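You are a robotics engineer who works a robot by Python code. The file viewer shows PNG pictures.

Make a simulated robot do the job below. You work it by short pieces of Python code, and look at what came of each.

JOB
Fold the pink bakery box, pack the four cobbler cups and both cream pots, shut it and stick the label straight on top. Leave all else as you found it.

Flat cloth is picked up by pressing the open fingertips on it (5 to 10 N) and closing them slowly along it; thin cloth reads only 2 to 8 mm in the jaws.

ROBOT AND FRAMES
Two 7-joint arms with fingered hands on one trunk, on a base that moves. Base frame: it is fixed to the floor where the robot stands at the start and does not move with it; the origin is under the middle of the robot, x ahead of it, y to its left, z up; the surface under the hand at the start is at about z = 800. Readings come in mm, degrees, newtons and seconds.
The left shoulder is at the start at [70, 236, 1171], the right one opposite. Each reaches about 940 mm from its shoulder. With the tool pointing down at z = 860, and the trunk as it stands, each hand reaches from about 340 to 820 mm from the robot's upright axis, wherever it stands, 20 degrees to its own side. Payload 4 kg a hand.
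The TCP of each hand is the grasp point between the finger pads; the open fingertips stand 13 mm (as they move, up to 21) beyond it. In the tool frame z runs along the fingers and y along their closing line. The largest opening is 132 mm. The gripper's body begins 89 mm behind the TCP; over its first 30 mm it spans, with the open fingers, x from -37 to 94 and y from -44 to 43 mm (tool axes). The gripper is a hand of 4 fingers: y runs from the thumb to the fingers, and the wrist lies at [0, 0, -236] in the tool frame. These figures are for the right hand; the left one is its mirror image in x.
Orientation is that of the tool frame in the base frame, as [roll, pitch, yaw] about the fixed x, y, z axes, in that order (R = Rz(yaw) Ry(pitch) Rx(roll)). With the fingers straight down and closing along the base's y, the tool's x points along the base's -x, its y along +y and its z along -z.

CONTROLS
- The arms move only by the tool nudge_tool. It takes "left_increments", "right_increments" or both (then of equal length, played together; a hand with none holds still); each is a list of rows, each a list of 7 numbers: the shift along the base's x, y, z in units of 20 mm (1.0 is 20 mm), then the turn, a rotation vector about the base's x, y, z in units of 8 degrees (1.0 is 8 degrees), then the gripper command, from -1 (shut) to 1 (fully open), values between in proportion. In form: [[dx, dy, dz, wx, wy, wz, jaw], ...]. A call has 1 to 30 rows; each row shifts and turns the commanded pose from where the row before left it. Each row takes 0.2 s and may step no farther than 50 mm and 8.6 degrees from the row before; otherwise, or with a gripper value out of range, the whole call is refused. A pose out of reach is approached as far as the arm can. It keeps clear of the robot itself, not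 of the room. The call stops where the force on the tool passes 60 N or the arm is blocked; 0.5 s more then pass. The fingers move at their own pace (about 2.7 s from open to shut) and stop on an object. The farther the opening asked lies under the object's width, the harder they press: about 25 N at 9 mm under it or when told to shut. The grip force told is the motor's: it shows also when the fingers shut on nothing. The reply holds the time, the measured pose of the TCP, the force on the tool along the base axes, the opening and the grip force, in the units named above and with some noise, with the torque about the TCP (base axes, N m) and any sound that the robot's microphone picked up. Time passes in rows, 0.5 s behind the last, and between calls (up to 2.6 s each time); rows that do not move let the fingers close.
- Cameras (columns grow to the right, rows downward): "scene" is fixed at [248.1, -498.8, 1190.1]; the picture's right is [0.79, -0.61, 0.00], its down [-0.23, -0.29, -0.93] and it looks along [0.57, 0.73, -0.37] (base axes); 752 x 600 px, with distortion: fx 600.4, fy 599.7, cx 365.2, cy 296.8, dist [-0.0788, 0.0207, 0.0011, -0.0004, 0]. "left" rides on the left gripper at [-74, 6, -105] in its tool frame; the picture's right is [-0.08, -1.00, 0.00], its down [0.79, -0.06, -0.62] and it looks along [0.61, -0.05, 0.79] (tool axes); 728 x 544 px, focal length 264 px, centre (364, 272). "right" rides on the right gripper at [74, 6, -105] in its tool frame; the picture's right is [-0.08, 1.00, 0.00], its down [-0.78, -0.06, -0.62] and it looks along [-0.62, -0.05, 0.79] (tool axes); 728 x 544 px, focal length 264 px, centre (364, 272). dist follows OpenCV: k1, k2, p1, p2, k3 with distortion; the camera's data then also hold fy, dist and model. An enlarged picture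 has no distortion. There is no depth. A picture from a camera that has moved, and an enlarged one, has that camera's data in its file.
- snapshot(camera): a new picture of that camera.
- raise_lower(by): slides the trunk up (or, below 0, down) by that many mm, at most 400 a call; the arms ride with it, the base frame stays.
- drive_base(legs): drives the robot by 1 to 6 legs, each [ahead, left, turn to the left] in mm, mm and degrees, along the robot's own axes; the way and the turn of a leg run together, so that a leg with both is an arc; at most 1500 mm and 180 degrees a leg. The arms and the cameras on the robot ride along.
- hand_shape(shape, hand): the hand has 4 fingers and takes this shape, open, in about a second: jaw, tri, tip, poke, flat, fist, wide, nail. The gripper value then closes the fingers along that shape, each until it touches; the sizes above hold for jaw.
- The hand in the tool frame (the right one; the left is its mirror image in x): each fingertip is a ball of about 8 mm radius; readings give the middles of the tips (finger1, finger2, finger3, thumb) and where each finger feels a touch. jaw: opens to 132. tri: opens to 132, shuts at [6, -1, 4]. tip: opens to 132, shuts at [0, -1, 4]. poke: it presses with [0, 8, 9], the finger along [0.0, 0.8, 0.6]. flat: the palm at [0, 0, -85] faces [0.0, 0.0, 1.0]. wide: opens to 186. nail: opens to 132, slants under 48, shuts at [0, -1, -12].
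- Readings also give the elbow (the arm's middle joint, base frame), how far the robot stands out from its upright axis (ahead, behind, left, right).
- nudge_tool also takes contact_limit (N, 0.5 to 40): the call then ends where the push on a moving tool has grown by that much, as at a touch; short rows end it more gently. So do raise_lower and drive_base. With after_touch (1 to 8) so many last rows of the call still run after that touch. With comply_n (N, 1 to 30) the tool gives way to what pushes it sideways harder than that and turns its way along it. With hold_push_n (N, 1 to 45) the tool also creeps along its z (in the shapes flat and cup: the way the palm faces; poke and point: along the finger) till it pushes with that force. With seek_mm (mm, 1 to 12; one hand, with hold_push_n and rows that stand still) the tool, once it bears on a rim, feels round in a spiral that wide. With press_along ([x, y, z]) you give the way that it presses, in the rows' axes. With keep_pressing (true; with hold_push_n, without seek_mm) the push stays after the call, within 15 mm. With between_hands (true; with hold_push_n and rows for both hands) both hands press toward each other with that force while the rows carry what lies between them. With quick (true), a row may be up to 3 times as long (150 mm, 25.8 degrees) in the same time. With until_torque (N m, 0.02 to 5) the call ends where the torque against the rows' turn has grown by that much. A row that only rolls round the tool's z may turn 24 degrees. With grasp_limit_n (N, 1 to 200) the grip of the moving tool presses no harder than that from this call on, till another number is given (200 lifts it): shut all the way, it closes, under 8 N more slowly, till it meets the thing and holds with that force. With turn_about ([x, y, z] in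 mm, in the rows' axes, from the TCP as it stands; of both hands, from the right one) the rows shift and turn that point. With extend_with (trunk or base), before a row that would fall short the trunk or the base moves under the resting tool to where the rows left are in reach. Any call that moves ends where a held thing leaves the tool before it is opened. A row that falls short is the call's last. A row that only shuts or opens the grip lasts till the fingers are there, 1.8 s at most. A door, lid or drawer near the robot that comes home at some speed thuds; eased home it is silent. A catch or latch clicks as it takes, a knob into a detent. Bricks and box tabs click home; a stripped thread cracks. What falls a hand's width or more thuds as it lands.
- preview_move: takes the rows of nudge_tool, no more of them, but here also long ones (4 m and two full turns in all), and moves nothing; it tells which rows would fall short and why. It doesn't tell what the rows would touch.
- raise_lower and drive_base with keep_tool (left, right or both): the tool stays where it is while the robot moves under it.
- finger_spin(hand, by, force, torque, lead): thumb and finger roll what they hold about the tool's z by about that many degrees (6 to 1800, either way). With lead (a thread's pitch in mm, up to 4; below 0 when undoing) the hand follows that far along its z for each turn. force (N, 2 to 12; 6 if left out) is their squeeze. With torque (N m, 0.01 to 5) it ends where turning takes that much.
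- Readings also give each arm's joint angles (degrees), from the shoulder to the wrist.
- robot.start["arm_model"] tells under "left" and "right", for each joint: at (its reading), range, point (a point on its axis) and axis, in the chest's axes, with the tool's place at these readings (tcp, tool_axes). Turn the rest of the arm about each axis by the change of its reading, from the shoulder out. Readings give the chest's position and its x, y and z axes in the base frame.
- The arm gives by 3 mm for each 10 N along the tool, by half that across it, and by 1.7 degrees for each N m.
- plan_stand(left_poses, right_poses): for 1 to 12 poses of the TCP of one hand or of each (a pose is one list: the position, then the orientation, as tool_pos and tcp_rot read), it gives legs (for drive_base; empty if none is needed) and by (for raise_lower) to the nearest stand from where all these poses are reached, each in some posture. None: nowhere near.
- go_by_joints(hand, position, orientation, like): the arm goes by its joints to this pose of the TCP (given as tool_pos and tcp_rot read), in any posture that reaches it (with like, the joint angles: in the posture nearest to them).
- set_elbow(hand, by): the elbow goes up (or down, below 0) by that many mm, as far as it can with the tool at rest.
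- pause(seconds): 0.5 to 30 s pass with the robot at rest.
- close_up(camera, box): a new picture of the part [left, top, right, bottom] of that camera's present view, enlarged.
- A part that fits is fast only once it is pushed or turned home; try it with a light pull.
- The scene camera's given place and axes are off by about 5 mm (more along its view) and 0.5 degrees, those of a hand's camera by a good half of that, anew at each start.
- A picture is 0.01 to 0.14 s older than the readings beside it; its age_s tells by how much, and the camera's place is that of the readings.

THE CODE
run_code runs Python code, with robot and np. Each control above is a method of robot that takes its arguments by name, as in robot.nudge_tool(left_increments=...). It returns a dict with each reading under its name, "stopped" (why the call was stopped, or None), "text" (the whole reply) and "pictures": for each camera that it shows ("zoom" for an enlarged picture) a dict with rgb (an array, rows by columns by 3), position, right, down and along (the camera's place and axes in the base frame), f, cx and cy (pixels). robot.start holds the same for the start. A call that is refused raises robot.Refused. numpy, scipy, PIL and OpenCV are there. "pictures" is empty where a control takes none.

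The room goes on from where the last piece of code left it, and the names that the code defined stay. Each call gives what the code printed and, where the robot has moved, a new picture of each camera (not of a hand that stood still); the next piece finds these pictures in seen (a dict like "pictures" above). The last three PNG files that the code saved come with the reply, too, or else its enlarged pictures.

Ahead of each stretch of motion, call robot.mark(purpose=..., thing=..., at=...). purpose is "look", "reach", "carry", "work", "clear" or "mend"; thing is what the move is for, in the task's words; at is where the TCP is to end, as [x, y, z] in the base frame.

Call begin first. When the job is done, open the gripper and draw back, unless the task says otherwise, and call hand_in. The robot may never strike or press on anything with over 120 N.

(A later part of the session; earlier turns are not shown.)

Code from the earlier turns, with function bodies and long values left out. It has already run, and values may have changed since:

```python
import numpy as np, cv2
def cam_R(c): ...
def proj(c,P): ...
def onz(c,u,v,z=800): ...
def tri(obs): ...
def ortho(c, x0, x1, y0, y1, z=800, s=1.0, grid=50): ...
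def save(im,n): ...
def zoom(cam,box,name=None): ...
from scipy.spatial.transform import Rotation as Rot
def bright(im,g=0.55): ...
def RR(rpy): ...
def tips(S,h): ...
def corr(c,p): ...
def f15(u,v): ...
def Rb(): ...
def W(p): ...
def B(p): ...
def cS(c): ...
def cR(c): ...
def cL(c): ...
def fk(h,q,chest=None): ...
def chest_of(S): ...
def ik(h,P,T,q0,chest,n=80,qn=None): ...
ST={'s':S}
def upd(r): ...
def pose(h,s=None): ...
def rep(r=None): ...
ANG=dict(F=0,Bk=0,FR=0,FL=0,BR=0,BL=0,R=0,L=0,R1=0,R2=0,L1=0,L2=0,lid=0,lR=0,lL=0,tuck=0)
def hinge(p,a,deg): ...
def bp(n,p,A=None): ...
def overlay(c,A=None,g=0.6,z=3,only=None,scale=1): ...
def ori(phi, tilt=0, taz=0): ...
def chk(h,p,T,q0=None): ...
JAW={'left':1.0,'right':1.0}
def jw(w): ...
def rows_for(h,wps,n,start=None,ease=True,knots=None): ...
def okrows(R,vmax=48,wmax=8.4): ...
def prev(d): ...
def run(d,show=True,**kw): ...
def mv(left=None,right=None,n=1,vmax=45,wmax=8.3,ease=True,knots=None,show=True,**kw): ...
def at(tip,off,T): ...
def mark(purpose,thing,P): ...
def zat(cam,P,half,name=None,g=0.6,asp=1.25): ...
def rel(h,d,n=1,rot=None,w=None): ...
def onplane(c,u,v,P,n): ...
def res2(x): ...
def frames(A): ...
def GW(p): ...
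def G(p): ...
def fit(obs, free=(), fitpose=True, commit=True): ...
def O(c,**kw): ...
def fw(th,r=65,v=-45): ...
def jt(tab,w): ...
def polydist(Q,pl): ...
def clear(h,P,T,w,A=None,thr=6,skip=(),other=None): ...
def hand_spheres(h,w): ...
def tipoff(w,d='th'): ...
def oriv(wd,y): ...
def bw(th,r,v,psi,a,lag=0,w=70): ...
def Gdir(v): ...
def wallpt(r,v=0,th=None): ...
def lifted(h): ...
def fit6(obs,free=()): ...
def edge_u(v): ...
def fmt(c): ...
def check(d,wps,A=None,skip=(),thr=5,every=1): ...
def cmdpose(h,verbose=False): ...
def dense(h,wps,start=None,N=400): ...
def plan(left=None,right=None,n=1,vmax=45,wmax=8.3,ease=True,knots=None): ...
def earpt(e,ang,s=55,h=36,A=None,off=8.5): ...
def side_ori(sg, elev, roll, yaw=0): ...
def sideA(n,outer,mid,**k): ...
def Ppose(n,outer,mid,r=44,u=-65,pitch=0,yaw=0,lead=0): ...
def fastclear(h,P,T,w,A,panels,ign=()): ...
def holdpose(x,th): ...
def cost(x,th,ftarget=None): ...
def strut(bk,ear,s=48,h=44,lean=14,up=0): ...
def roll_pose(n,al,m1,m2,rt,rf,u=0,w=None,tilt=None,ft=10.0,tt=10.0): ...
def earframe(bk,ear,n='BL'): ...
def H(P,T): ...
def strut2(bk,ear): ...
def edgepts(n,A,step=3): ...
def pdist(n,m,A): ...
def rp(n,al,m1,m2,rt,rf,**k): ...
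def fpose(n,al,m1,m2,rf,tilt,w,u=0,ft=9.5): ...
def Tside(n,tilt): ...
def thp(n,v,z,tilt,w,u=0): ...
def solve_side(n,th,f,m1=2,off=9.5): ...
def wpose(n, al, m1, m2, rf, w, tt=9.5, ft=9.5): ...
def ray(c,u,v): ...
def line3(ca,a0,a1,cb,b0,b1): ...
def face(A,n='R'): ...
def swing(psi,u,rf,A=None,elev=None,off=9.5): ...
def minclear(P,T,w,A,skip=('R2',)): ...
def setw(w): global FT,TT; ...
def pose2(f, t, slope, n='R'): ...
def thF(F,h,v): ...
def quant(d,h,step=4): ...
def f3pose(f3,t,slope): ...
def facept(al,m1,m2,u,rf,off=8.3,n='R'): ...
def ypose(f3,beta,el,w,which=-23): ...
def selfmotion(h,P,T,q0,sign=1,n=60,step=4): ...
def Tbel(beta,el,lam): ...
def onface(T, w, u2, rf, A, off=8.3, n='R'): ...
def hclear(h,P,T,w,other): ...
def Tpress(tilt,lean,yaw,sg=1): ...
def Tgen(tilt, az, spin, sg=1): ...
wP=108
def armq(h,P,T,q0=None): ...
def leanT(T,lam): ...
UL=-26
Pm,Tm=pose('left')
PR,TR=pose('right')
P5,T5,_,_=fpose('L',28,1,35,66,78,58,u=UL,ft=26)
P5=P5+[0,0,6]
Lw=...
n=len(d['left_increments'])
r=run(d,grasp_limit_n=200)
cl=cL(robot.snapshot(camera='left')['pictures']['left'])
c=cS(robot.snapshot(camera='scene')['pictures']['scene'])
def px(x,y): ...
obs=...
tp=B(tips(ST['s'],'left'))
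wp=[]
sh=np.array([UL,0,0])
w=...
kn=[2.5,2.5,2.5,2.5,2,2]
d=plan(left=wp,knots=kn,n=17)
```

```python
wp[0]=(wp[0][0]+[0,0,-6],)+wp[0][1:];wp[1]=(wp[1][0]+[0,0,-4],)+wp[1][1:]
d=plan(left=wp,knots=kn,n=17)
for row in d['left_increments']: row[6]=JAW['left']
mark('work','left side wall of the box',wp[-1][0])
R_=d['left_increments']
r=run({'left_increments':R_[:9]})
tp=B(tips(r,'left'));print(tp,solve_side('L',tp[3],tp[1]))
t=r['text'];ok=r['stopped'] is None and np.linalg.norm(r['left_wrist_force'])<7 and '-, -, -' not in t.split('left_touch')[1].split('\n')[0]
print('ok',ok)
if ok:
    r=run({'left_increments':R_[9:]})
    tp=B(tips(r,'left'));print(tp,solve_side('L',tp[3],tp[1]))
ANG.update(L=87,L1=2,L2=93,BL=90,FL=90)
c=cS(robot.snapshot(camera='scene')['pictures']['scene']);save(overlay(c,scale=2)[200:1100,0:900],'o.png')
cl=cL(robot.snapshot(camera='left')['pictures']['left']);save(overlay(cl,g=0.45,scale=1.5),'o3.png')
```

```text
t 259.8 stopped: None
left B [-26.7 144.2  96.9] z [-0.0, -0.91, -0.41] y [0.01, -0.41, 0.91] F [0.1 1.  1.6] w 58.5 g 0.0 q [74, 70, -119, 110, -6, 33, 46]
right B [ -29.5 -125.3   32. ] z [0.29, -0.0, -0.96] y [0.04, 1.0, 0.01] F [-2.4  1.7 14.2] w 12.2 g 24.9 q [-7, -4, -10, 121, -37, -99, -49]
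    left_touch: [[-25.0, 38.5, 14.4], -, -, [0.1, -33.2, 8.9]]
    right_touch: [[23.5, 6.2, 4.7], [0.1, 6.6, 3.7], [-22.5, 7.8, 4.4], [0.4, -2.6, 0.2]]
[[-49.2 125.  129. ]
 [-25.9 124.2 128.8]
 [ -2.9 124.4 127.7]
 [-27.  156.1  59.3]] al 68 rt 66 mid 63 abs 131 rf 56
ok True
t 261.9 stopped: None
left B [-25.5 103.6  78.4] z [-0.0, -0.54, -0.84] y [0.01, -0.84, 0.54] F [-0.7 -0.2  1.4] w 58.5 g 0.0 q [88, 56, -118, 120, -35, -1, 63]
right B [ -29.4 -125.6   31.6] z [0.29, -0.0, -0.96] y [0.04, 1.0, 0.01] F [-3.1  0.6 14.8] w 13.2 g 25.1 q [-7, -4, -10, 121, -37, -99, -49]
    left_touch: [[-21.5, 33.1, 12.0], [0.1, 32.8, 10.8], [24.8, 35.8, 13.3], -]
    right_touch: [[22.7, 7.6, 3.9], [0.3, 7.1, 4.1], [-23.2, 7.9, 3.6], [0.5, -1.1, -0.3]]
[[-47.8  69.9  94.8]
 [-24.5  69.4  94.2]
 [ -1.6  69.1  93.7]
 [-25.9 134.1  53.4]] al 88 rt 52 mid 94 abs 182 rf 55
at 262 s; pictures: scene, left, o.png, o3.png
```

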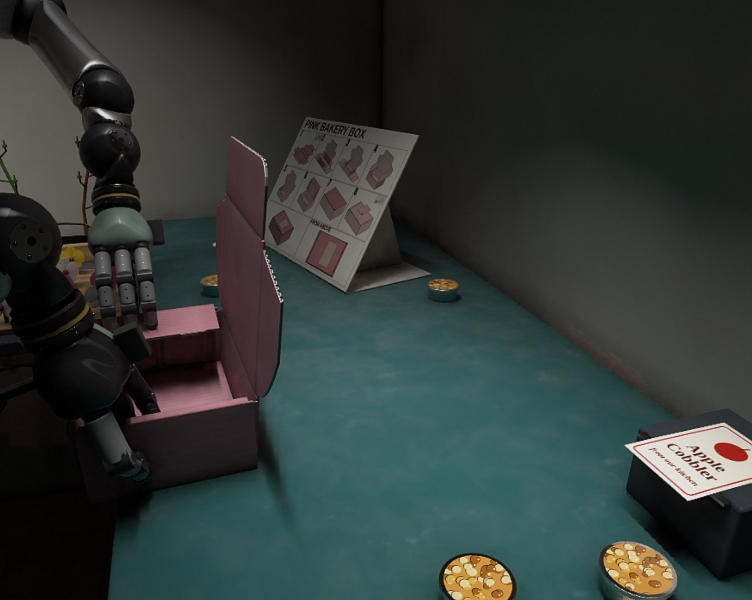

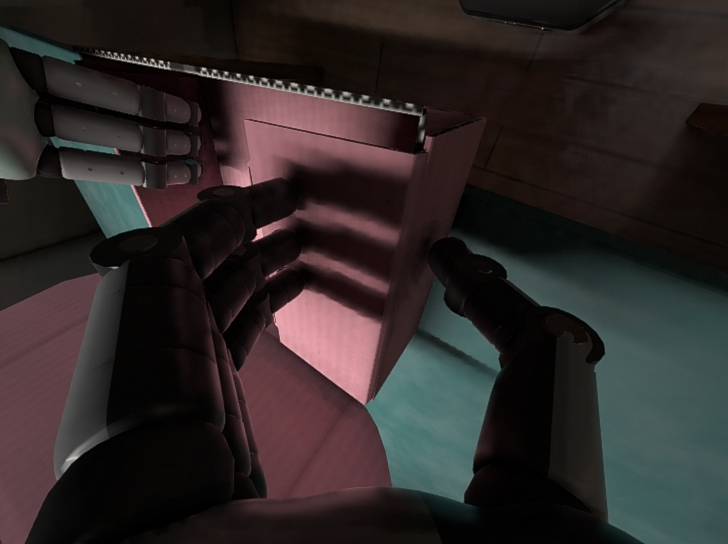

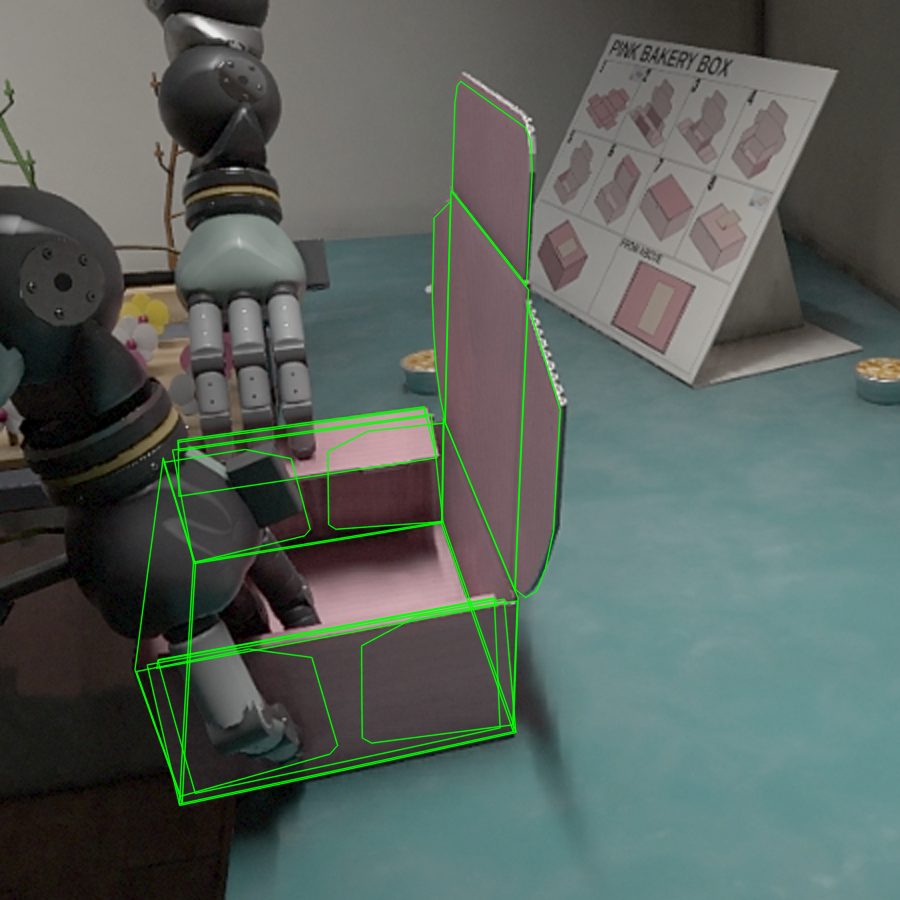

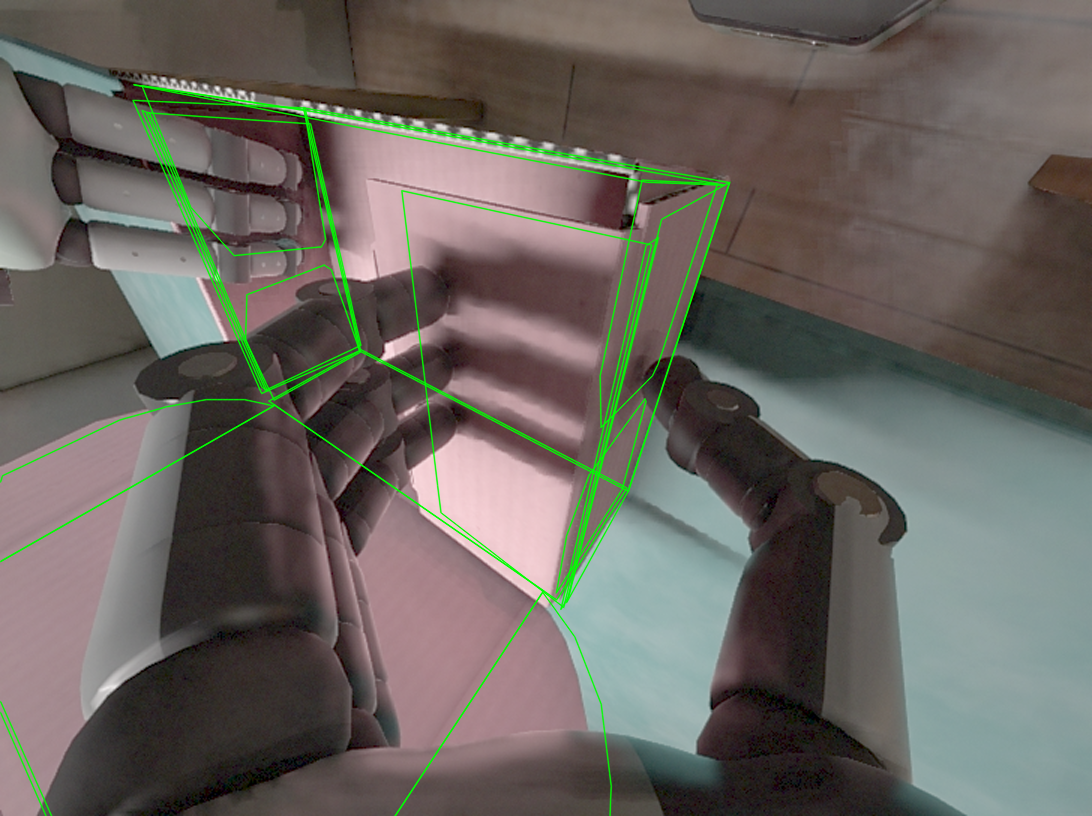

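```python
obs=[(cl,'L2',(-72.8,282.6,0),245,119),(cl,'L2',(-76.1,207,0),415,153),(cl,'L2',(76.1,207,0),367,404),(cl,'L',(-80,122.4,0),485,119),(cl,'F',(-156.6,120,0),425,106),(c,'L2',(72.8,282.6,0),*px(437,456)),
(c,'R',(80,-122.4,0),*px(514,735)),(c,'R',(-80,-122.4,0),*px(181,807))]
ANG.update(L1=0)
fit(obs,free=('L','L2','F'),fitpose=True,commit=True)
tp=B(tips(ST['s'],'left'));print(tp)
wp=[];PR,TR=pose('right')
for al,m1,m2,rt,rf,lam in [(90,0,113,47,54,4),(90,2,135,42,52,10),(90,12,145,40,50,15)]:
    P,T,w,A=roll_pose('L',al,m1,m2,rt,rf,u=UL,tt=9.5,ft=9.5);Tn=leanT(T,lam);P=P+T@[0,0,4.5]-Tn@[0,0,4.5];wp.append((P,Tn,w));y=Rb().T@T[:,1]
    print(al,m1+m2,B(P),'w %.0f tilt %.0f'%(w,np.degrees(np.arctan2(y[2],-y[1]))),fmt(clear('left',P,Tn,w,A,thr=10,skip=('FL','BL'))),hclear('left',P,Tn,w,('right',PR,TR,12)))
Tn=leanT(Tside('L',0),17);wp.append((W([UL-1.5,118,42]),Tn,0))
print(fmt(clear('left',wp[-1][0]+[0,0,-8],Tn,12,dict(ANG,L=90,L1=50,L2=125),thr=10,skip=('FL','BL'))))
kn=[3.5,3.5,3.5,3]
d=quant(plan(left=wp,knots=kn,n=14),'left');print([round((x[6]+1)*66) for x in d['left_increments']]);prev(d)
```

```text
centre(table frame) [-196.3  -25.5] yaw -15.9 {'L': 89.7, 'L2': 91.5, 'F': 85.8} res [2.3 1.1 0.8 1.8 0.4 1.6 2.1 2.3]
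[[-46.6  72.1  94.8]
 [-23.3  71.4  94.2]
 [ -0.5  70.9  93.7]
 [-24.1 136.1  53.4]]
90 113 [-26.3 101.   65.7] w 50 tilt 22 {'L': [(-0.3, 'thtip'), (3.5, 'thdist')], 'L2': [(-2.3, 'f1tip'), (-1.2, 'f2tip'), (-0.0, 'f3tip')]} (np.float64(126.4), 'f1mid', 'f2prox')
90 137 [-26.8 105.6  53.5] w 36 tilt 12 {'L': [(-0.3, 'thtip'), (3.2, 'thdist')], 'L2': [(-3.0, 'f1tip'), (-0.9, 'f2tip'), (1.2, 'f3tip')]} (np.float64(127.5), 'f1prox', 'f1prox')
90 157 [-27.2 111.4  46.9] w 22 tilt 3 {'L': [(-0.3, 'thtip'), (3.1, 'thdist')], 'L2': [(-2.7, 'f1tip'), (-0.7, 'f2tip'), (1.4, 'f3tip')]} (np.float64(125.2), 'f1prox', 'f1prox')
{'F': [(7.8, 'f1prox')], 'L': [(1.4, 'thtip'), (4.9, 'thdist'), (9.0, 'f1tip')], 'L2': [(-2.4, 'f1tip'), (-1.8, 'f2tip'), (-1.2, 'f3tip')]}
[58, 58, 51, 51, 45, 39, 39, 32, 26, 26, 16, 6, 0, 0]
14 rows: every row is in reach
left fingertips at the last pose, as now bent (base frame): [[401.0, 198.0, 830.0], [422.0, 191.0, 837.0], [443.0, 184.0, 843.0], [443.0, 265.0, 838.0]]
at 262 s; pictures: scene
```

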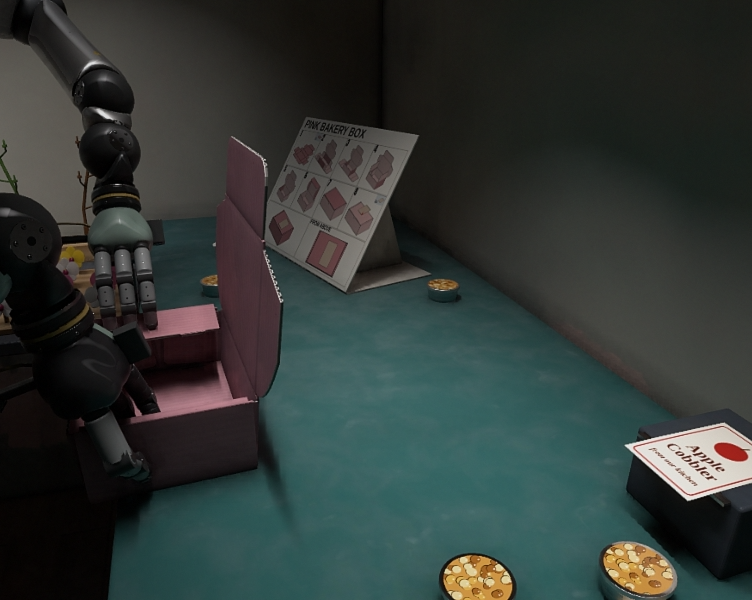

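```python
wp[-1]=(W([UL-1.5,119.5,42]),Tn,0)
d=quant(plan(left=wp,knots=kn,n=15),'left')
d['left_increments']+=[[0,0,0,0,0,0,-1.0]]*4
mark('work','left inner wall of the box',wp[-1][0])
r=run(d)
print(B(tips(r,'left')),r['left_fingertips'])
z=zat('left',W([-70,115,68]),28,'z1.png',g=0.45)
```

```text
t 266.1 stopped: None
left B [-27.1 116.6  42.2] z [0.29, -0.0, -0.96] y [0.0, -1.0, 0.0] F [-0.5 -3.9  0.9] w 20.7 g 20.4 q [91, 25, -122, 124, -66, -33, 102]
right B [ -30.4 -123.    31. ] z [0.29, -0.0, -0.96] y [0.05, 1.0, 0.01] F [-2.4  2.  14.8] w 13.3 g 24.6 q [-7, -3, -10, 121, -37, -99, -49]
    left_touch: [[-22.9, 12.9, 5.5], [-0.3, 11.6, 5.7], [22.7, 10.9, 6.3], [-0.2, -7.4, 1.8]]
    right_touch: [[22.9, 6.9, 3.6], [0.6, 6.9, 4.3], [-23.4, 8.2, 4.0], [-0.4, -2.0, -0.3]]
[[-47.5  97.4  30.9]
 [-25.6  98.8  37.1]
 [ -4.1 100.7  44.6]
 [-26.8 132.1  40.8]] [[-22.8, 19.1, 5.0], [0.0, 17.8, 5.4], [22.7, 16.0, 4.4], [0.0, -15.5, 1.4]]
at 267 s; pictures: scene, left, z1.png
```

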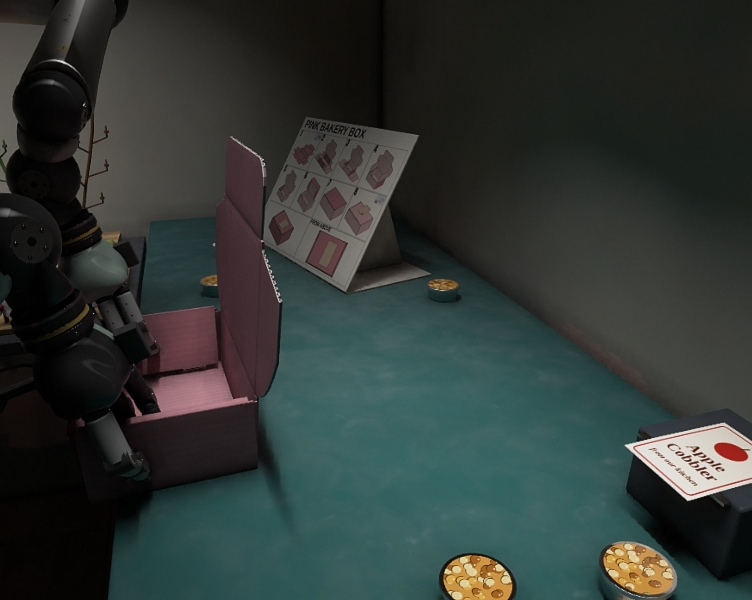

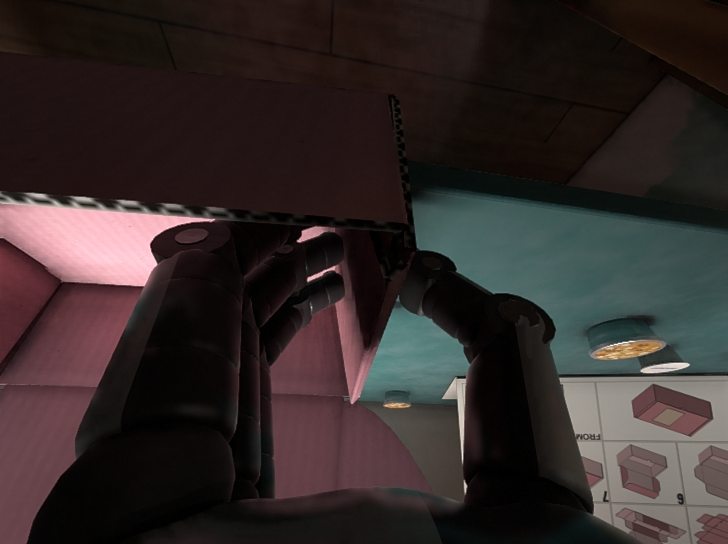

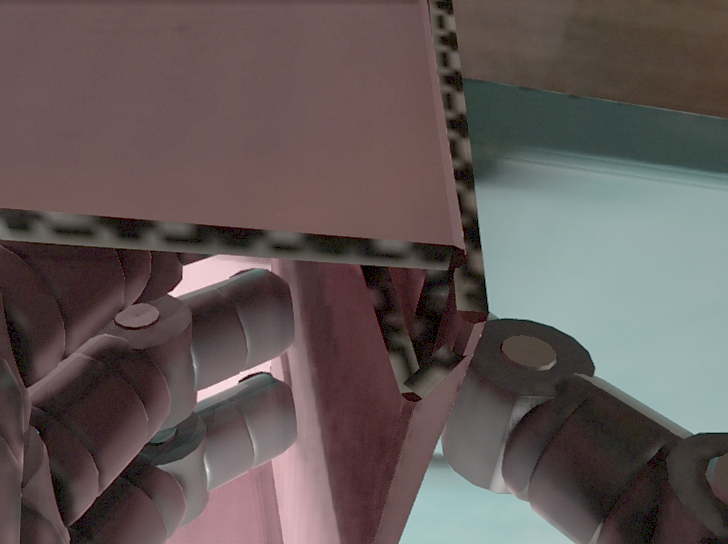

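```python
ANG.update(L=90,L1=50,L2=121)
PL,TL=pose('left');PLn=PL+Rb()@[0,3,-6]
def TpressR(tilt,yaw):
    return Rb()@Rot.from_euler('z',-yaw,degrees=True).as_matrix()@Rot.from_euler('x',tilt,degrees=True).as_matrix()@Rb().T@Tside('R',0)
Tp=TpressR(24,20);print((Rb().T@Tp).round(2))
Pp=at([30,116.5,93],tipoff(wP,'f')+[11.5,0,0],Tp)
Pm,Tm=pose('right')
Rw=[(Pm+[0,0,1],Tm,32),(Pm-Tm[:,2]*18+[0,0,58],Tm,50),(W([-12,-45,135]),leanT(TpressR(24,10),12),90),(Pp+[0,0,18],Tp,wP),(Pp+[0,0,3],Tp,wP)]
kn=[3,3.5,4,4.5,2]
d=quant(plan(right=Rw,knots=kn,n=19),'right');n=len(d['right_increments'])
for i in range(3): d['right_increments'][i][6]=jw(32)
d['left_increments']=rel('left',[0,1.5,-13],5)+rel('left',[0,0,0],n-5)
prev(d)
w=10
for i,((P,T),row) in enumerate(zip(rows_for('right',Rw,n,knots=kn)[1],d['right_increments'])):
    w+=np.clip((row[6]+1)*66-w,-9.5,9.5)
    c=clear('right',P,T,w,ANG,thr=9);hc=hclear('right',P,T,w,('left',PLn,TL,12))
    if c or hc[0]<18: print(i,{k:(v[0][0],str(v[0][1])) for k,v in c.items()},hc)
```

```text
[[-0.9  0.3  0.1]
 [ 0.3  0.9  0.4]
 [-0.   0.4 -0.9]]
19 rows: right hand would fall short: row 17 (row 17: the arm would meet the robot's body; short by 8.0 mm and 0.0 degrees; another posture of the arm reaches the last pose; with extend_with the robot looks for a place from which the rows are in reach)
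left fingertips at the last pose, as now bent (base frame): [[407.0, 220.0, 817.0], [429.0, 215.0, 824.0], [450.0, 210.0, 832.0], [436.0, 244.0, 828.0]]
right fingertips at the last pose, as now bent (base frame): [[449.0, 180.0, 877.0], [468.0, 167.0, 877.0], [487.0, 154.0, 877.0], [456.0, 150.0, 872.0]]
0 {'base': (3.4, 'f1tip'), 'F': (4.2, 'f1prox'), 'FR': (1.2, 'f3tip'), 'BR': (8.4, 'f3tip'), 'R': (4.5, 'f3tip'), 'R2': (-3.0, 'f3tip'), 'table': (6.4, 'f1tip')} (np.float64(132.8), 'f1prox', 'f1prox')
1 {'base': (4.3, 'f1tip'), 'F': (4.6, 'f1prox'), 'FR': (6.9, 'f3tip'), 'R2': (2.7, 'f3tip'), 'table': (7.3, 'f1tip')} (np.float64(130.2), 'f1prox', 'f1prox')
2 {'base': (6.5, 'f1tip'), 'F': (5.5, 'f1prox'), 'R2': (5.1, 'f3tip')} (np.float64(128.7), 'f1prox', 'f1prox')
3 {'F': (6.4, 'f1prox'), 'FR': (8.6, 'f3tip'), 'R2': (4.3, 'f3tip')} (np.float64(128.7), 'f1prox', 'f1prox')
13 {} (np.float64(15.2), 'f1mid', 'palm')
14 {} (np.float64(9.5), 'f1mid', 'block')
15 {} (np.float64(8.3), 'f1mid', 'block')
16 {} (np.float64(10.0), 'f1prox', 'block')
17 {'L1': (4.9, 'f1tip'), 'L2': (6.9, 'f2tip')} (np.float64(12.1), 'f1prox', 'block')
18 {'L': (7.0, 'f1tip'), 'L1': (2.2, 'f1tip'), 'L2': (4.3, 'f2tip')} (np.float64(13.4), 'f1prox', 'block')
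at 267 s; pictures: scene
```

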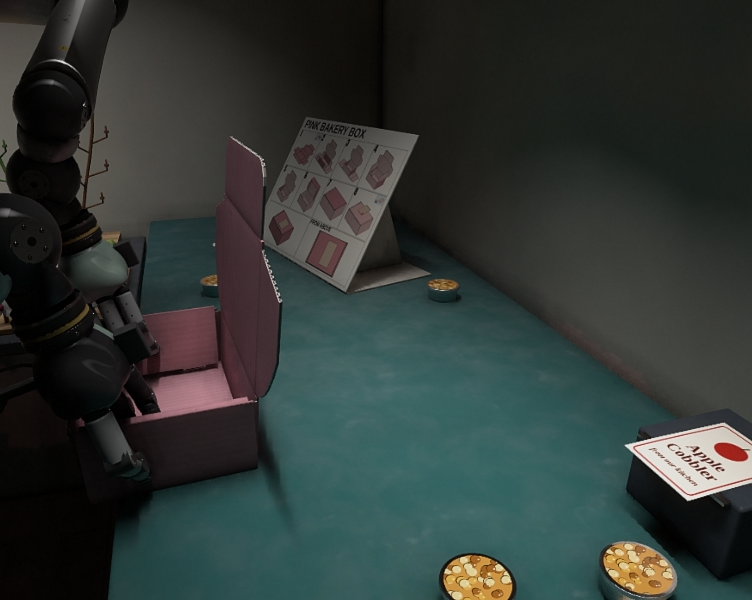

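```python
for tl,ln,zz,vv in [(40,15,135,-45),(50,20,140,-50),(45,35,140,-50),(60,15,140,-40),(35,35,135,-60)]:
    Rw=[(Pm+[0,0,1],Tm,32),(Pm-Tm[:,2]*18+[0,0,58],leanT(TpressR(8,0),18),50),(W([-12,vv,zz]),leanT(TpressR(tl,10),ln),90),(Pp+[0,0,18],Tp,wP),(Pp+[0,0,3],Tp,wP)]
    kn=[3,3.5,5.5,5.5,2]
    d=quant(plan(right=Rw,knots=kn,n=19),'right');n=len(d['right_increments'])
    t=robot.preview_move(**d)['text'];print(tl,ln,n,t.split('\n')[0][:200])
    o=selfmotion('right',*Rw[2][:2],ik('right',*Rw[2][:2],ST['s']['right_joint angles'],chest_of(ST['s']),n=12)[0],sign=1,n=60)
    print('   ',[(x[0].astype(int).tolist(),int(x[1][2]),int(x[2])) for x in o[::12]])
```

```text
40 15 19 every row is in reach
    [([-4, -23, -8, 127, 43, -109, -117], 169, 0), ([-5, -42, 8, 128, 5, -107, -104], 226, -19), ([5, -58, 32, 128, -30, -107, -91], 293, -35), ([27, -66, 64, 126, -54, -110, -83], 346, -43), ([55, -66, 98, 125, -73, -113, -78], 390, -43)]
50 20 21 right hand would fall short: row 13 (row 13: the arm would meet the robot's body; short by 18.0 mm and 5.0 degrees; another posture of the arm reaches the last pose; with extend_with the robot looks f
    [([-2, -23, -6, 126, 73, -113, -143], 168, 0), ([-4, -44, 11, 129, 35, -108, -132], 234, -21), ([6, -61, 35, 129, 1, -106, -120], 307, -38), ([29, -68, 67, 129, -24, -107, -112], 359, -45), ([56, -68, 101, 128, -43, -108, -106], 397, -45)]
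45 35 21 right hand would fall short: row 12, 13, 19 (row 12: the arm would meet the robot's body; short by 18.0 mm and 7.0 degrees; another posture of the arm reaches the last pose; with extend_with the robot
    [([-6, -43, -1, 132, 90, -92, -180], 234, -20), ([-8, -63, 13, 134, 52, -88, -166], 324, -40), ([0, -76, 34, 135, 17, -86, -149], 390, -53), ([26, -81, 67, 135, -4, -86, -139], 419, -58), ([55, -81, 102, 135, -17, -86, -133], 436, -58)]
60 15 25 right hand would fall short: row 13, 14, 15, 22 (row 13: the arm would meet the robot's body; short by 16.0 mm and 7.0 degrees; another posture of the arm reaches the last pose; with extend_with the r
    [([1, -22, 0, 119, 79, -126, -151], 168, -11), ([3, -44, 20, 122, 43, -118, -141], 233, -21), ([17, -59, 46, 124, 11, -116, -130], 304, -36), ([40, -64, 79, 124, -13, -116, -121], 357, -41), ([65, -63, 112, 123, -35, -117, -113], 401, -40)]
35 35 19 right hand would fall short: row 11 (row 11: the arm would meet the robot's body; short by 9.0 mm and 4.0 degrees; another posture of the arm reaches the last pose; with extend_with the robot looks fo
    [([-9, -40, -10, 133, 85, -81, -173], 224, -17), ([-20, -47, -8, 135, 47, -80, -146], 256, -24), ([-25, -51, -2, 136, 9, -79, -119], 279, -28), ([-23, -56, 11, 136, -28, -79, -92], 292, -33), ([-11, -59, 30, 134, -63, -80, -67], 294, -36)]
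at 267 s; pictures: scene
```

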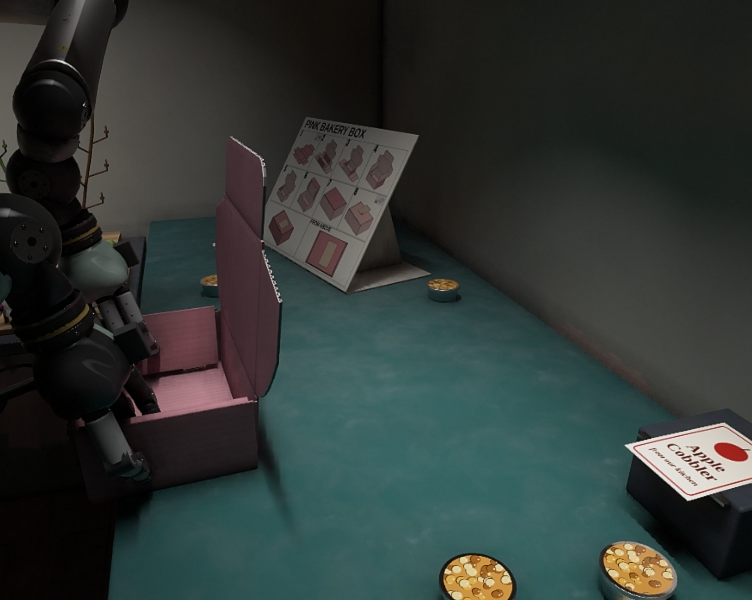

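```python
def track(h,poses,q0,keep_elbow=True):
    ch=chest_of(ST['s']);q=np.array(q0,float);out=[]
    for P,T in poses:
        for _ in range(12):
            p,t,ax,pt=fk(h,q,ch);e=np.r_[(P-p)/300,Rot.from_matrix(T@t.T).as_rotvec()];J=np.vstack([np.cross(ax,p-pt).T/300,ax.T])
            Wt=np.diag([1,1,1,1,2,2,2.]);dq=np.degrees(Wt@J.T@np.linalg.solve(J@Wt@J.T+1e-5*np.eye(6),e));q+=dq*min(1,8/max(1e-9,abs(dq).max()))
        out.append(q.copy())
    return out
def interp(P0,T0,P1,T1,n=12):
    rv=Rot.from_matrix(T1@T0.T).as_rotvec();return [(P0+(P1-P0)*a,Rot.from_rotvec(rv*a).as_matrix()@T0) for a in np.linspace(0,1,n+1)[1:]]
for tl,ln,uu,vv,zz in [(15,35,0,-100,115),(20,45,0,-100,115),(10,50,10,-100,120),(25,40,20,-80,115),(25,55,20,-80,125)]:
    T=leanT(TpressR(tl,0),ln);P=W([uu,vv,zz])
    q=track('right',interp(Pm,Tm,P,T),ST['s']['right_joint angles'])[-1]
    best=None
    for sg in(1,-1):
        o=selfmotion('right',P,T,q,sign=sg,n=70)
        if o[8][1][1]<o[0][1][1]: best=o
    print(tl,ln,(Rb().T@T[:,2]).round(2),[(x[0].astype(int).tolist(),x[1].astype(int).tolist()[1:]) for x in best[::14]])
```

```text
15 35 [ 0.6  0.2 -0.8] [([-14, -20, 0, 132, -32, -85, -69], [-160, 163]), ([-13, -8, -16, 133, 14, -85, -95], [-219, 148]), ([-5, 2, -31, 131, 59, -87, -121], [-274, 140]), ([13, 17, -51, 128, 102, -93, -136], [-352, 163]), ([41, 29, -85, 126, 130, -103, -129], [-416, 251])]
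20 45 [ 0.7  0.2 -0.7] [([-19, -3, -5, 134, -34, -66, -50], [-254, 150]), ([-5, 32, -26, 134, -26, -62, -16], [-446, 184]), ([24, 52, -60, 134, -15, -60, 7], [-533, 280]), ([59, 55, -100, 134, -7, -59, 23], [-543, 369]), ([92, 43, -137, 134, 3, -59, 41], [-496, 475])]
10 50 [ 0.8  0.1 -0.6] [([38, 48, -89, 133, 32, -71, -30], [-512, 288]), ([66, 48, -113, 133, 12, -72, 7], [-513, 375]), ([86, 39, -127, 133, -15, -72, 48], [-474, 453]), ([102, 20, -140, 133, -36, -70, 91], [-372, 536]), ([115, -13, -157, 133, -38, -65, 131], [-186, 606])]
25 40 [ 0.6  0.3 -0.7] [([-14, -42, 15, 129, -38, -78, -84], [-49, 226]), ([-8, -30, 18, 127, -72, -75, -42], [-110, 182]), ([-4, 3, -3, 127, -68, -65, -7], [-295, 140]), ([11, 36, -32, 129, -49, -56, 16], [-464, 207]), ([41, 51, -70, 129, -33, -52, 33], [-527, 314])]
25 55 [ 0.8  0.2 -0.5] [([-9, 27, -36, 131, 12, -52, -46], [-417, 171]), ([19, 46, -71, 131, 29, -54, -28], [-506, 245]), ([53, 48, -110, 130, 42, -58, -13], [-514, 329]), ([84, 33, -147, 130, 55, -63, 6], [-451, 432]), ([102, 4, -173, 129, 63, -71, 38], [-293, 532])]
at 267 s; pictures: none, as the robot has not moved
```

```python
T3=leanT(TpressR(20,0),46);P3=W([0,-95,128])
Rw=[(Pm+[0,0,1],Tm,34),(Pm-Tm[:,2]*22+[0,0,52],leanT(TpressR(4,0),21),50),(P3,T3,90)]
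kn=[3,4,4]
d=quant(plan(right=Rw,knots=kn,n=12),'right');n=len(d['right_increments'])
for i in range(3): d['right_increments'][i][6]=jw(34)
d['left_increments']=rel('left',[0,1.5,-13],5)+rel('left',[0,0,0],n-5)
prev(d)
w=10
for i,((P,T),row) in enumerate(zip(rows_for('right',Rw,n,knots=kn)[1],d['right_increments'])):
    w+=np.clip((row[6]+1)*66-w,-9.5,9.5)
    c=clear('right',P,T,w,ANG,thr=7)
    if c: print(i,{k:(v[0][0],str(v[0][1])) for k,v in c.items()})
mark('reach','top of the left side wall',Pp)
r=run(d)
print(G(np.array(r['right_elbow'])),B(tips(r,'left')))
z=zat('left',W([-70,115,68]),28,'z1.png',g=0.45)
```

```text
12 rows: right hand would fall short: row 11, 12 (row 11: the arm would meet the robot's body; short by 14.0 mm and 6.0 degrees; another posture of the arm reaches the last pose; with extend_with the robot looks for a place from which the rows are in reach)
left fingertips at the last pose, as now bent (base frame): [[407.0, 220.0, 817.0], [429.0, 215.0, 824.0], [450.0, 210.0, 832.0], [436.0, 244.0, 828.0]]
right fingertips at the last pose, as now bent (base frame): [[391.0, 36.0, 914.0], [405.0, 27.0, 930.0], [419.0, 18.0, 946.0], [396.0, 8.0, 925.0]]
0 {'base': (3.4, 'f1tip'), 'F': (4.2, 'f1prox'), 'FR': (1.3, 'f3tip'), 'R': (4.5, 'f3tip'), 'R2': (-3.0, 'f3tip'), 'table': (6.4, 'f1tip')}
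1 {'base': (4.5, 'f1tip'), 'F': (4.7, 'f1prox'), 'R2': (2.8, 'f3tip')}
2 {'F': (5.7, 'f1prox'), 'R2': (6.2, 'f3tip')}
3 {'F': (6.3, 'f1prox'), 'R2': (6.5, 'f3tip')}
t 271.7 stopped: None
left B [-25.3 121.8  34.3] z [0.29, -0.0, -0.96] y [-0.0, -1.0, 0.0] F [-1.2  4.6 17.2] w 16.7 g 24.9 q [90, 26, -123, 123, -65, -34, 100]
right B [ -17.2 -108.5  125.2] z [0.61, 0.19, -0.77] y [0.02, 0.97, 0.25] F [ 0.  -0.5 -1.1] w 90.0 g 0.1 q [-19, -9, -10, 138, -6, -82, -81]
    left_touch: [[-23.6, 4.8, 3.3], [-0.2, 4.2, 3.0], [23.5, 5.9, 2.6], [0.3, -3.6, -0.2]]
    right hand out of reach, approached as far as the arm can: row 11 (row 11: the arm would meet the robot's body; short by 14.0 mm and 6.0 degrees)
[-666.2 -216.1  154.9] [[-46.4 110.5  24.4]
 [-24.3 109.8  31.6]
 [ -2.8 110.6  38. ]
 [-24.9 131.7  34.7]]
at 272 s; pictures: scene, right, left, z1.png
```

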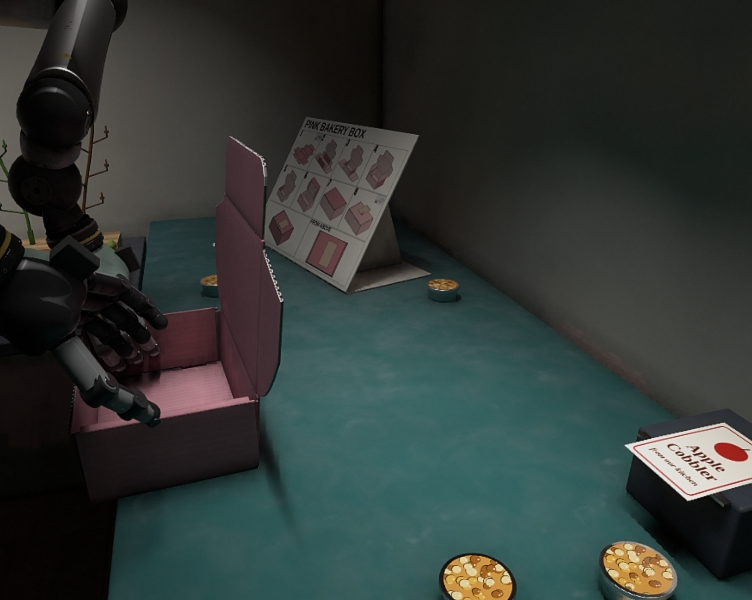

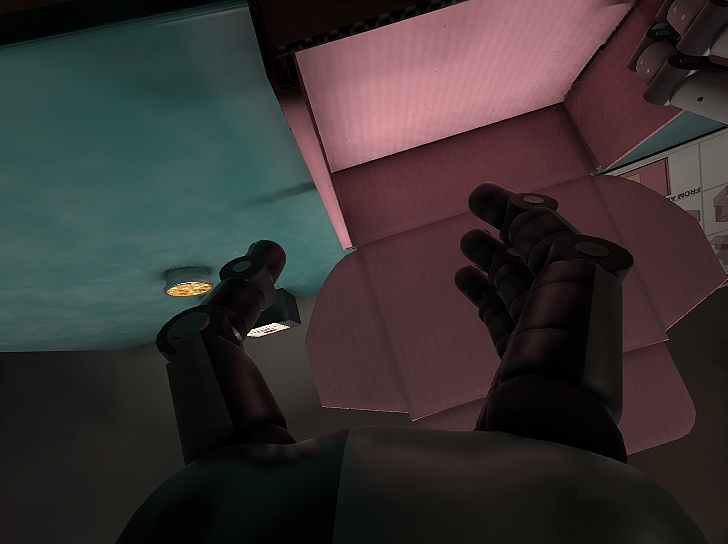

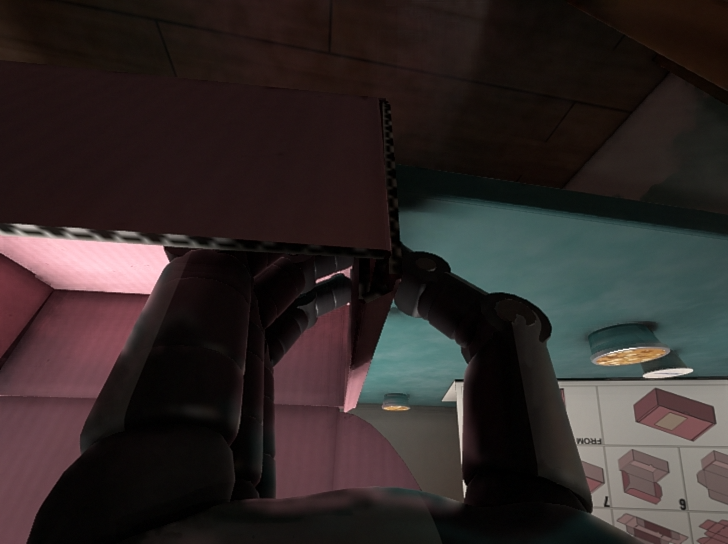

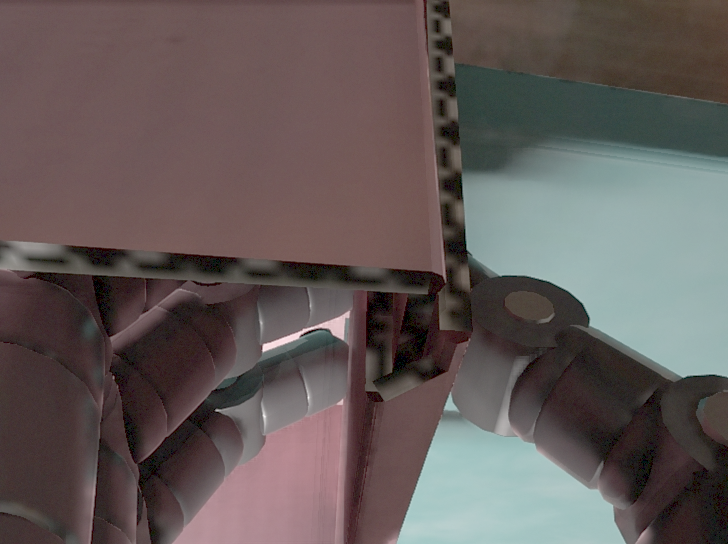

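```python
P,T=pose('right')
for sg in(1,-1):
    o=selfmotion('right',P,T,ST['s']['right_joint angles'],sign=sg,n=70)
    print(sg);[print('  ',x) for x in o[::9]]
print(B(cmdpose('right',True)[0]))
```

```text
1
   (array([-19.,  -9., -11., 137.,  -6., -82., -81.]), array([-666., -215.,  154.]), np.float64(7.0))
   (array([-18., -18.,   0., 137., -35., -83., -65.]), array([-658., -170.,  164.]), np.float64(5.0))
   (array([-13., -27.,  12., 136., -64., -84., -50.]), array([-629., -121.,  178.]), np.float64(-4.0))
   (array([ -5., -40.,  26., 134., -91., -87., -40.]), array([-583.,  -65.,  210.]), np.float64(-17.0))
   (array([  10.,  -52.,   48.,  133., -111.,  -91.,  -39.]), array([-528.,  -15.,  264.]), np.float64(-29.0))
   (array([  29.,  -59.,   74.,  132., -124.,  -94.,  -42.]), array([-480.,    8.,  315.]), np.float64(-40.0))
   (array([  51.,  -60.,  101.,  132., -133.,  -97.,  -46.]), array([-438.,   12.,  359.]), np.float64(-49.0))
   (array([  71.,  -57.,  128.,  131., -142., -100.,  -52.]), array([-393.,    1.,  403.]), np.float64(-58.0))
-1
   (array([-19.,  -9., -11., 137.,  -6., -82., -81.]), array([-666., -215.,  154.]), np.float64(7.0))
   (array([-16.,  -1., -21., 137.,  23., -82., -97.]), array([-652., -256.,  146.]), np.float64(7.0))
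   (array([  -9.,    6.,  -31.,  136.,   53.,  -83., -113.]), array([-616., -294.,  141.]), np.float64(8.0))
   (array([   1.,   14.,  -43.,  135.,   81.,  -85., -126.]), array([-558., -336.,  146.]), np.float64(3.0))
   (array([  16.,   23.,  -60.,  134.,  106.,  -90., -130.]), array([-480., -388.,  176.]), np.float64(-22.0))
   (array([  35.,   30.,  -82.,  132.,  125.,  -94., -126.]), array([-401., -423.,  233.]), np.float64(-41.0))
   (array([  55.,   30., -106.,  132.,  139.,  -99., -119.]), array([-332., -424.,  303.]), np.float64(-55.0))
   (array([  74.,   23., -130.,  131.,  153., -102., -109.]), array([-275., -388.,  380.]), np.float64(-69.0))
right cmd-meas [ 0.   0.7 -0.1] rot extra [-0.3 -0.1 -0. ] rot model [ 0.   0.  -0.1]
[ -17.2 -107.8  125.1]
at 272 s; pictures: scene
```

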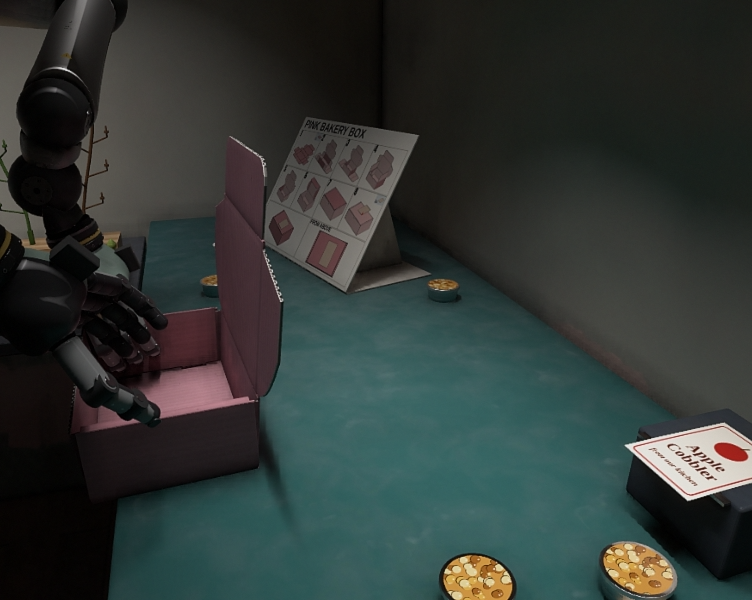

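```python
ch=chest_of(ST['s']);q0=np.array(ST['s']['right_joint angles']);PL,TL=pose('left')
p0,t0,_,_=fk('right',q0,ch);print(B(p0))
def jsweep(h,q0,q1,w,other,n=15,A=None,show=True):
    ch=chest_of(ST['s']);worst=(99,);out=[]
    for a in np.linspace(0,1,n):
        p,t,ax,pt=fk(h,q0+(q1-q0)*a,ch);c=clear(h,p,t,w,A or ANG,thr=150);m=min([(v[0][0],k,str(v[0][1])) for k,v in c.items()]+[(150,'','')]);hc=hclear(h,p,t,w,other)
        out.append((B(p).round(),m,hc[0],G(pt[3]).round()))
    if show:
        for o in out: print('  ',*o)
    return min(o[1][0] for o in out),min(o[2] for o in out)
for nm,Pt,Tt in [('same',P,T),('hover',Pp+Rb()@[-20,-70,60],Tp),('mid',W([-20,-80,160]),leanT(TpressR(24,10),30))]:
    for qs in([85,25,-110,110,-45,-15,20],[45,55,-85,135,-30,-55,0],[60,45,-90,120,-50,-30,0]):
        q1,ep,er,m,el=ik('right',Pt,Tt,qs,ch)
        print(nm,q1.round(),round(ep),round(er),round(m),jsweep('right',q0,q1,90,('left',PL,TL,12),show=False))
```

```text
[ -19.1 -108.2  126.2]
same [ 65.  49. -89. 136. -58. -57.  65.] 0 0 8 (31.1, np.float64(-39.6))
same [ 61.  49. -85. 136. -60. -57.  64.] 0 0 8 (30.9, np.float64(-32.4))
same [ 62.  49. -86. 136. -59. -57.  64.] 0 0 8 (31.0, np.float64(-34.4))
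hover [ 84.  33. -96. 114. -60. -10.  91.] 0 0 24 (18.5, np.float64(-50.2))
hover [ 83.  33. -95. 114. -60. -10.  91.] 0 0 24 (18.5, np.float64(-49.7))
hover [ 84.  33. -95. 114. -60. -10.  91.] 0 0 24 (18.5, np.float64(-49.8))
mid [ 81.  44. -96. 138. -62. -46.  91.] 0 0 6 (37.9, np.float64(-34.4))
mid [ 80.  44. -96. 138. -63. -46.  91.] 0 0 6 (37.9, np.float64(-33.9))
mid [ 80.  44. -96. 138. -62. -46.  91.] 0 0 6 (37.9, np.float64(-33.6))
at 272 s; pictures: none, as the robot has not moved
```

```python
Pm,Tm=pose('right')
def pv(h,wps,kn=None,n=6,vmax=45):
    d=plan(**{h:wps},knots=kn,n=n,vmax=vmax,ease=False);R=d[h+'_increments']
    if len(R)>30: return 'too long %d'%len(R)
    return '%d: '%len(R)+robot.preview_move(**d)['text'].split('\n')[0][:150]
end=[(Pp+[0,0,18],Tp,wP),(Pp+[0,0,-20],Tp,wP)]
probe=[(Pp+[0,0,-20],Rot.from_rotvec(Rb()[:,1]*np.radians(25)).as_matrix()@Tp,wP)]
print((Rb().T@probe[0][1][:,2]).round(2))
print('direct',pv('right',end),'|',pv('right',end+probe))
for tl,ln,uu,vv,zz in [(30,20,10,-50,130),(20,50,30,-130,125),(30,45,30,-130,125),(45,35,10,-130,135),(10,55,35,-110,125),(35,30,30,-150,130)]:
    mid=[(W([uu,vv,zz]),leanT(TpressR(tl,5),ln),90)]
    print(tl,ln,uu,vv,pv('right',mid+end),'|',pv('right',mid+end+probe))
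```

```text
[-0.3  0.4 -0.9]
direct 8: right hand would fall short: row 8 (row 8: the arm would meet the robot's body; short by 12.0 mm and 0.0 degrees; another posture of the arm reaches t | 13: right hand would fall short: row 8, 10, 11, 12, 13 (row 8: the arm would meet the robot's body; short by 12.0 mm and 0.0 degrees; another posture of t
30 20 10 -50 8: right hand would fall short: row 8 (row 8: the arm would meet the robot's body; short by 11.0 mm and 0.0 degrees; another posture of the arm reaches t | 12: right hand would fall short: row 8, 10, 11, 12 (row 8: the arm would meet the robot's body; short by 10.0 mm and 0.0 degrees; another posture of the a
20 50 30 -130 9: right hand would fall short: row 1, 2, 7, 8 (row 1: the arm would meet the robot's body; short by 35.0 mm and 8.0 degrees; another posture of the arm  | 13: right hand would fall short: row 1, 2, 8, 9, 10, 11, 12, 13 (row 1: the arm would meet the robot's body; short by 33.0 mm and 7.0 degrees; another pos
30 45 30 -130 10: right hand would fall short: row 1, 2, 9 (row 1: the arm would meet the robot's body; short by 27.0 mm and 7.0 degrees; another posture of the arm rea | 14: right hand would fall short: row 1, 2, 3, 9, 12, 13, 14 (row 1: the arm would meet the robot's body; short by 27.0 mm and 6.0 degrees; another posture
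45 35 10 -130 13: right hand would fall short: row 3, 4, 5 (row 3: the arm would meet the robot's body; short by 7.0 mm and 6.0 degrees; another posture of the arm reac | 18: right hand would fall short: row 3, 4, 5, 16, 17, 18 (row 3: the arm would meet the robot's body; short by 7.0 mm and 5.0 degrees; another posture of 
10 55 35 -110 10: right hand would fall short: row 10 (row 10: the arm would meet the robot's body; short by 10.0 mm and 0.0 degrees; another posture of the arm reaches | 13: right hand would fall short: row 10, 12, 13 (row 10: the arm would meet the robot's body; short by 7.0 mm and 0.0 degrees; another posture of the arm 
35 30 30 -150 13: right hand would fall short: row 13 (row 13: the arm would meet the robot's body; short by 20.0 mm and 0.0 degrees; another posture of the arm reaches | 18: right hand would fall short: row 13, 15, 16, 17, 18 (row 13: the arm would meet the robot's body; short by 20.0 mm and 0.0 degrees; another posture of
at 272 s; pictures: scene
```

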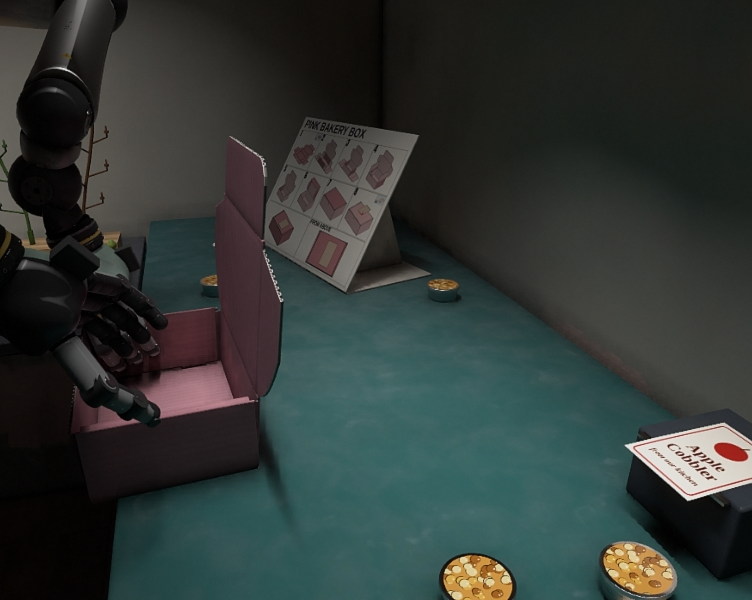

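```python
for tl,ln,uu,vv,zz in [(10,55,35,-110,125),(10,55,35,-80,125),(8,50,35,-80,120),(15,55,40,-70,125),(5,60,40,-80,120)]:
    T=leanT(TpressR(tl,5),ln);P=W([uu,vv,zz])
    print(tl,ln,uu,vv,pv('right',[(P,T,90)],n=6),fmt(clear('right',P,T,90,ANG,thr=25)),hclear('right',P,T,90,('left',PL,TL,12)))
    q=track('right',interp(Pm,Tm,P,T),ST['s']['right_joint angles'])[-1]
    for sg in(1,-1):
        o=selfmotion('right',P,T,q,sign=sg,n=57)
        print('    ',[(x[0].astype(int).tolist(),x[1].astype(int).tolist()[1:]) for x in o[::19]])
```

```text
10 55 35 -110 6: every row is in reach {} (np.float64(118.8), 'f1mid', 'f3prox')
     [([13, 32, -66, 128, 62, -63, -77], [-435, 190]), ([57, 38, -116, 127, 73, -73, -45], [-467, 320]), ([82, 36, -136, 129, 36, -78, 7], [-460, 428])]
     [([13, 32, -66, 128, 62, -63, -77], [-435, 190]), ([-18, -4, -27, 129, 35, -53, -107], [-234, 151]), ([-29, -56, 0, 130, 1, -49, -139], [13, 304])]
10 55 35 -80 6: every row is in reach {} (np.float64(91.7), 'f1mid', 'f3prox')
     [([42, 30, -101, 124, 89, -71, -74], [-421, 251]), ([66, 16, -131, 120, 129, -82, -83], [-349, 335]), ([64, 11, -118, 116, 176, -83, -141], [-313, 323])]
     [([42, 30, -101, 124, 89, -71, -74], [-421, 251]), ([1, 16, -53, 126, 63, -57, -97], [-345, 148]), ([-26, -27, -21, 128, 28, -46, -125], [-109, 201])]
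8 50 35 -80 6: every row is in reach {'R': [(22.4, 'thtip')], 'R1': [(22.2, 'thtip')]} (np.float64(89.9), 'f1mid', 'f3prox')
     [([53, 41, -98, 128, 21, -80, -9], [-479, 314]), ([52, 39, -85, 127, -37, -80, 38], [-471, 315]), ([64, 29, -91, 124, -84, -77, 92], [-415, 349])]
     [([53, 41, -98, 128, 21, -80, -9], [-479, 314]), ([46, 33, -101, 125, 75, -79, -61], [-437, 272]), ([10, 18, -61, 125, 76, -66, -102], [-357, 158])]
15 55 40 -70 6: every row is in reach {'BR': [(22.3, 'thtip')], 'R': [(19.6, 'thtip'), (22.1, 'thdist')], 'R1': [(18.6, 'thtip'), (21.1, 'thdist')], 'R2': [(21.6, 'thtip'), (24.3, 'thdist')]} (np.float64(85.8), 'f1prox', 'palm')
     [([14, 27, -68, 125, 61, -61, -73], [-408, 179]), ([57, 34, -115, 125, 70, -73, -39], [-442, 312]), ([80, 32, -131, 127, 30, -78, 16], [-439, 415])]
     [([14, 27, -68, 125, 61, -61, -73], [-408, 179]), ([-18, -8, -29, 127, 34, -50, -105], [-209, 155]), ([-34, -60, -4, 128, -1, -46, -137], [25, 326])]
5 60 40 -80 6: every row is in reach {'F': [(13.1, 'cam')]} (np.float64(88.0), 'f1prox', 'f3prox')
     [([50, 22, -113, 118, 112, -69, -88], [-377, 264]), ([64, 7, -127, 112, 167, -78, -127], [-291, 322]), ([75, 2, -125, 114, 220, -76, -179], [-263, 382])]
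     [([50, 22, -113, 118, 112, -69, -88], [-377, 264]), ([10, 20, -67, 122, 74, -52, -97], [-369, 160]), ([-22, -13, -29, 125, 36, -39, -119], [-182, 168])]
at 272 s; pictures: scene
```

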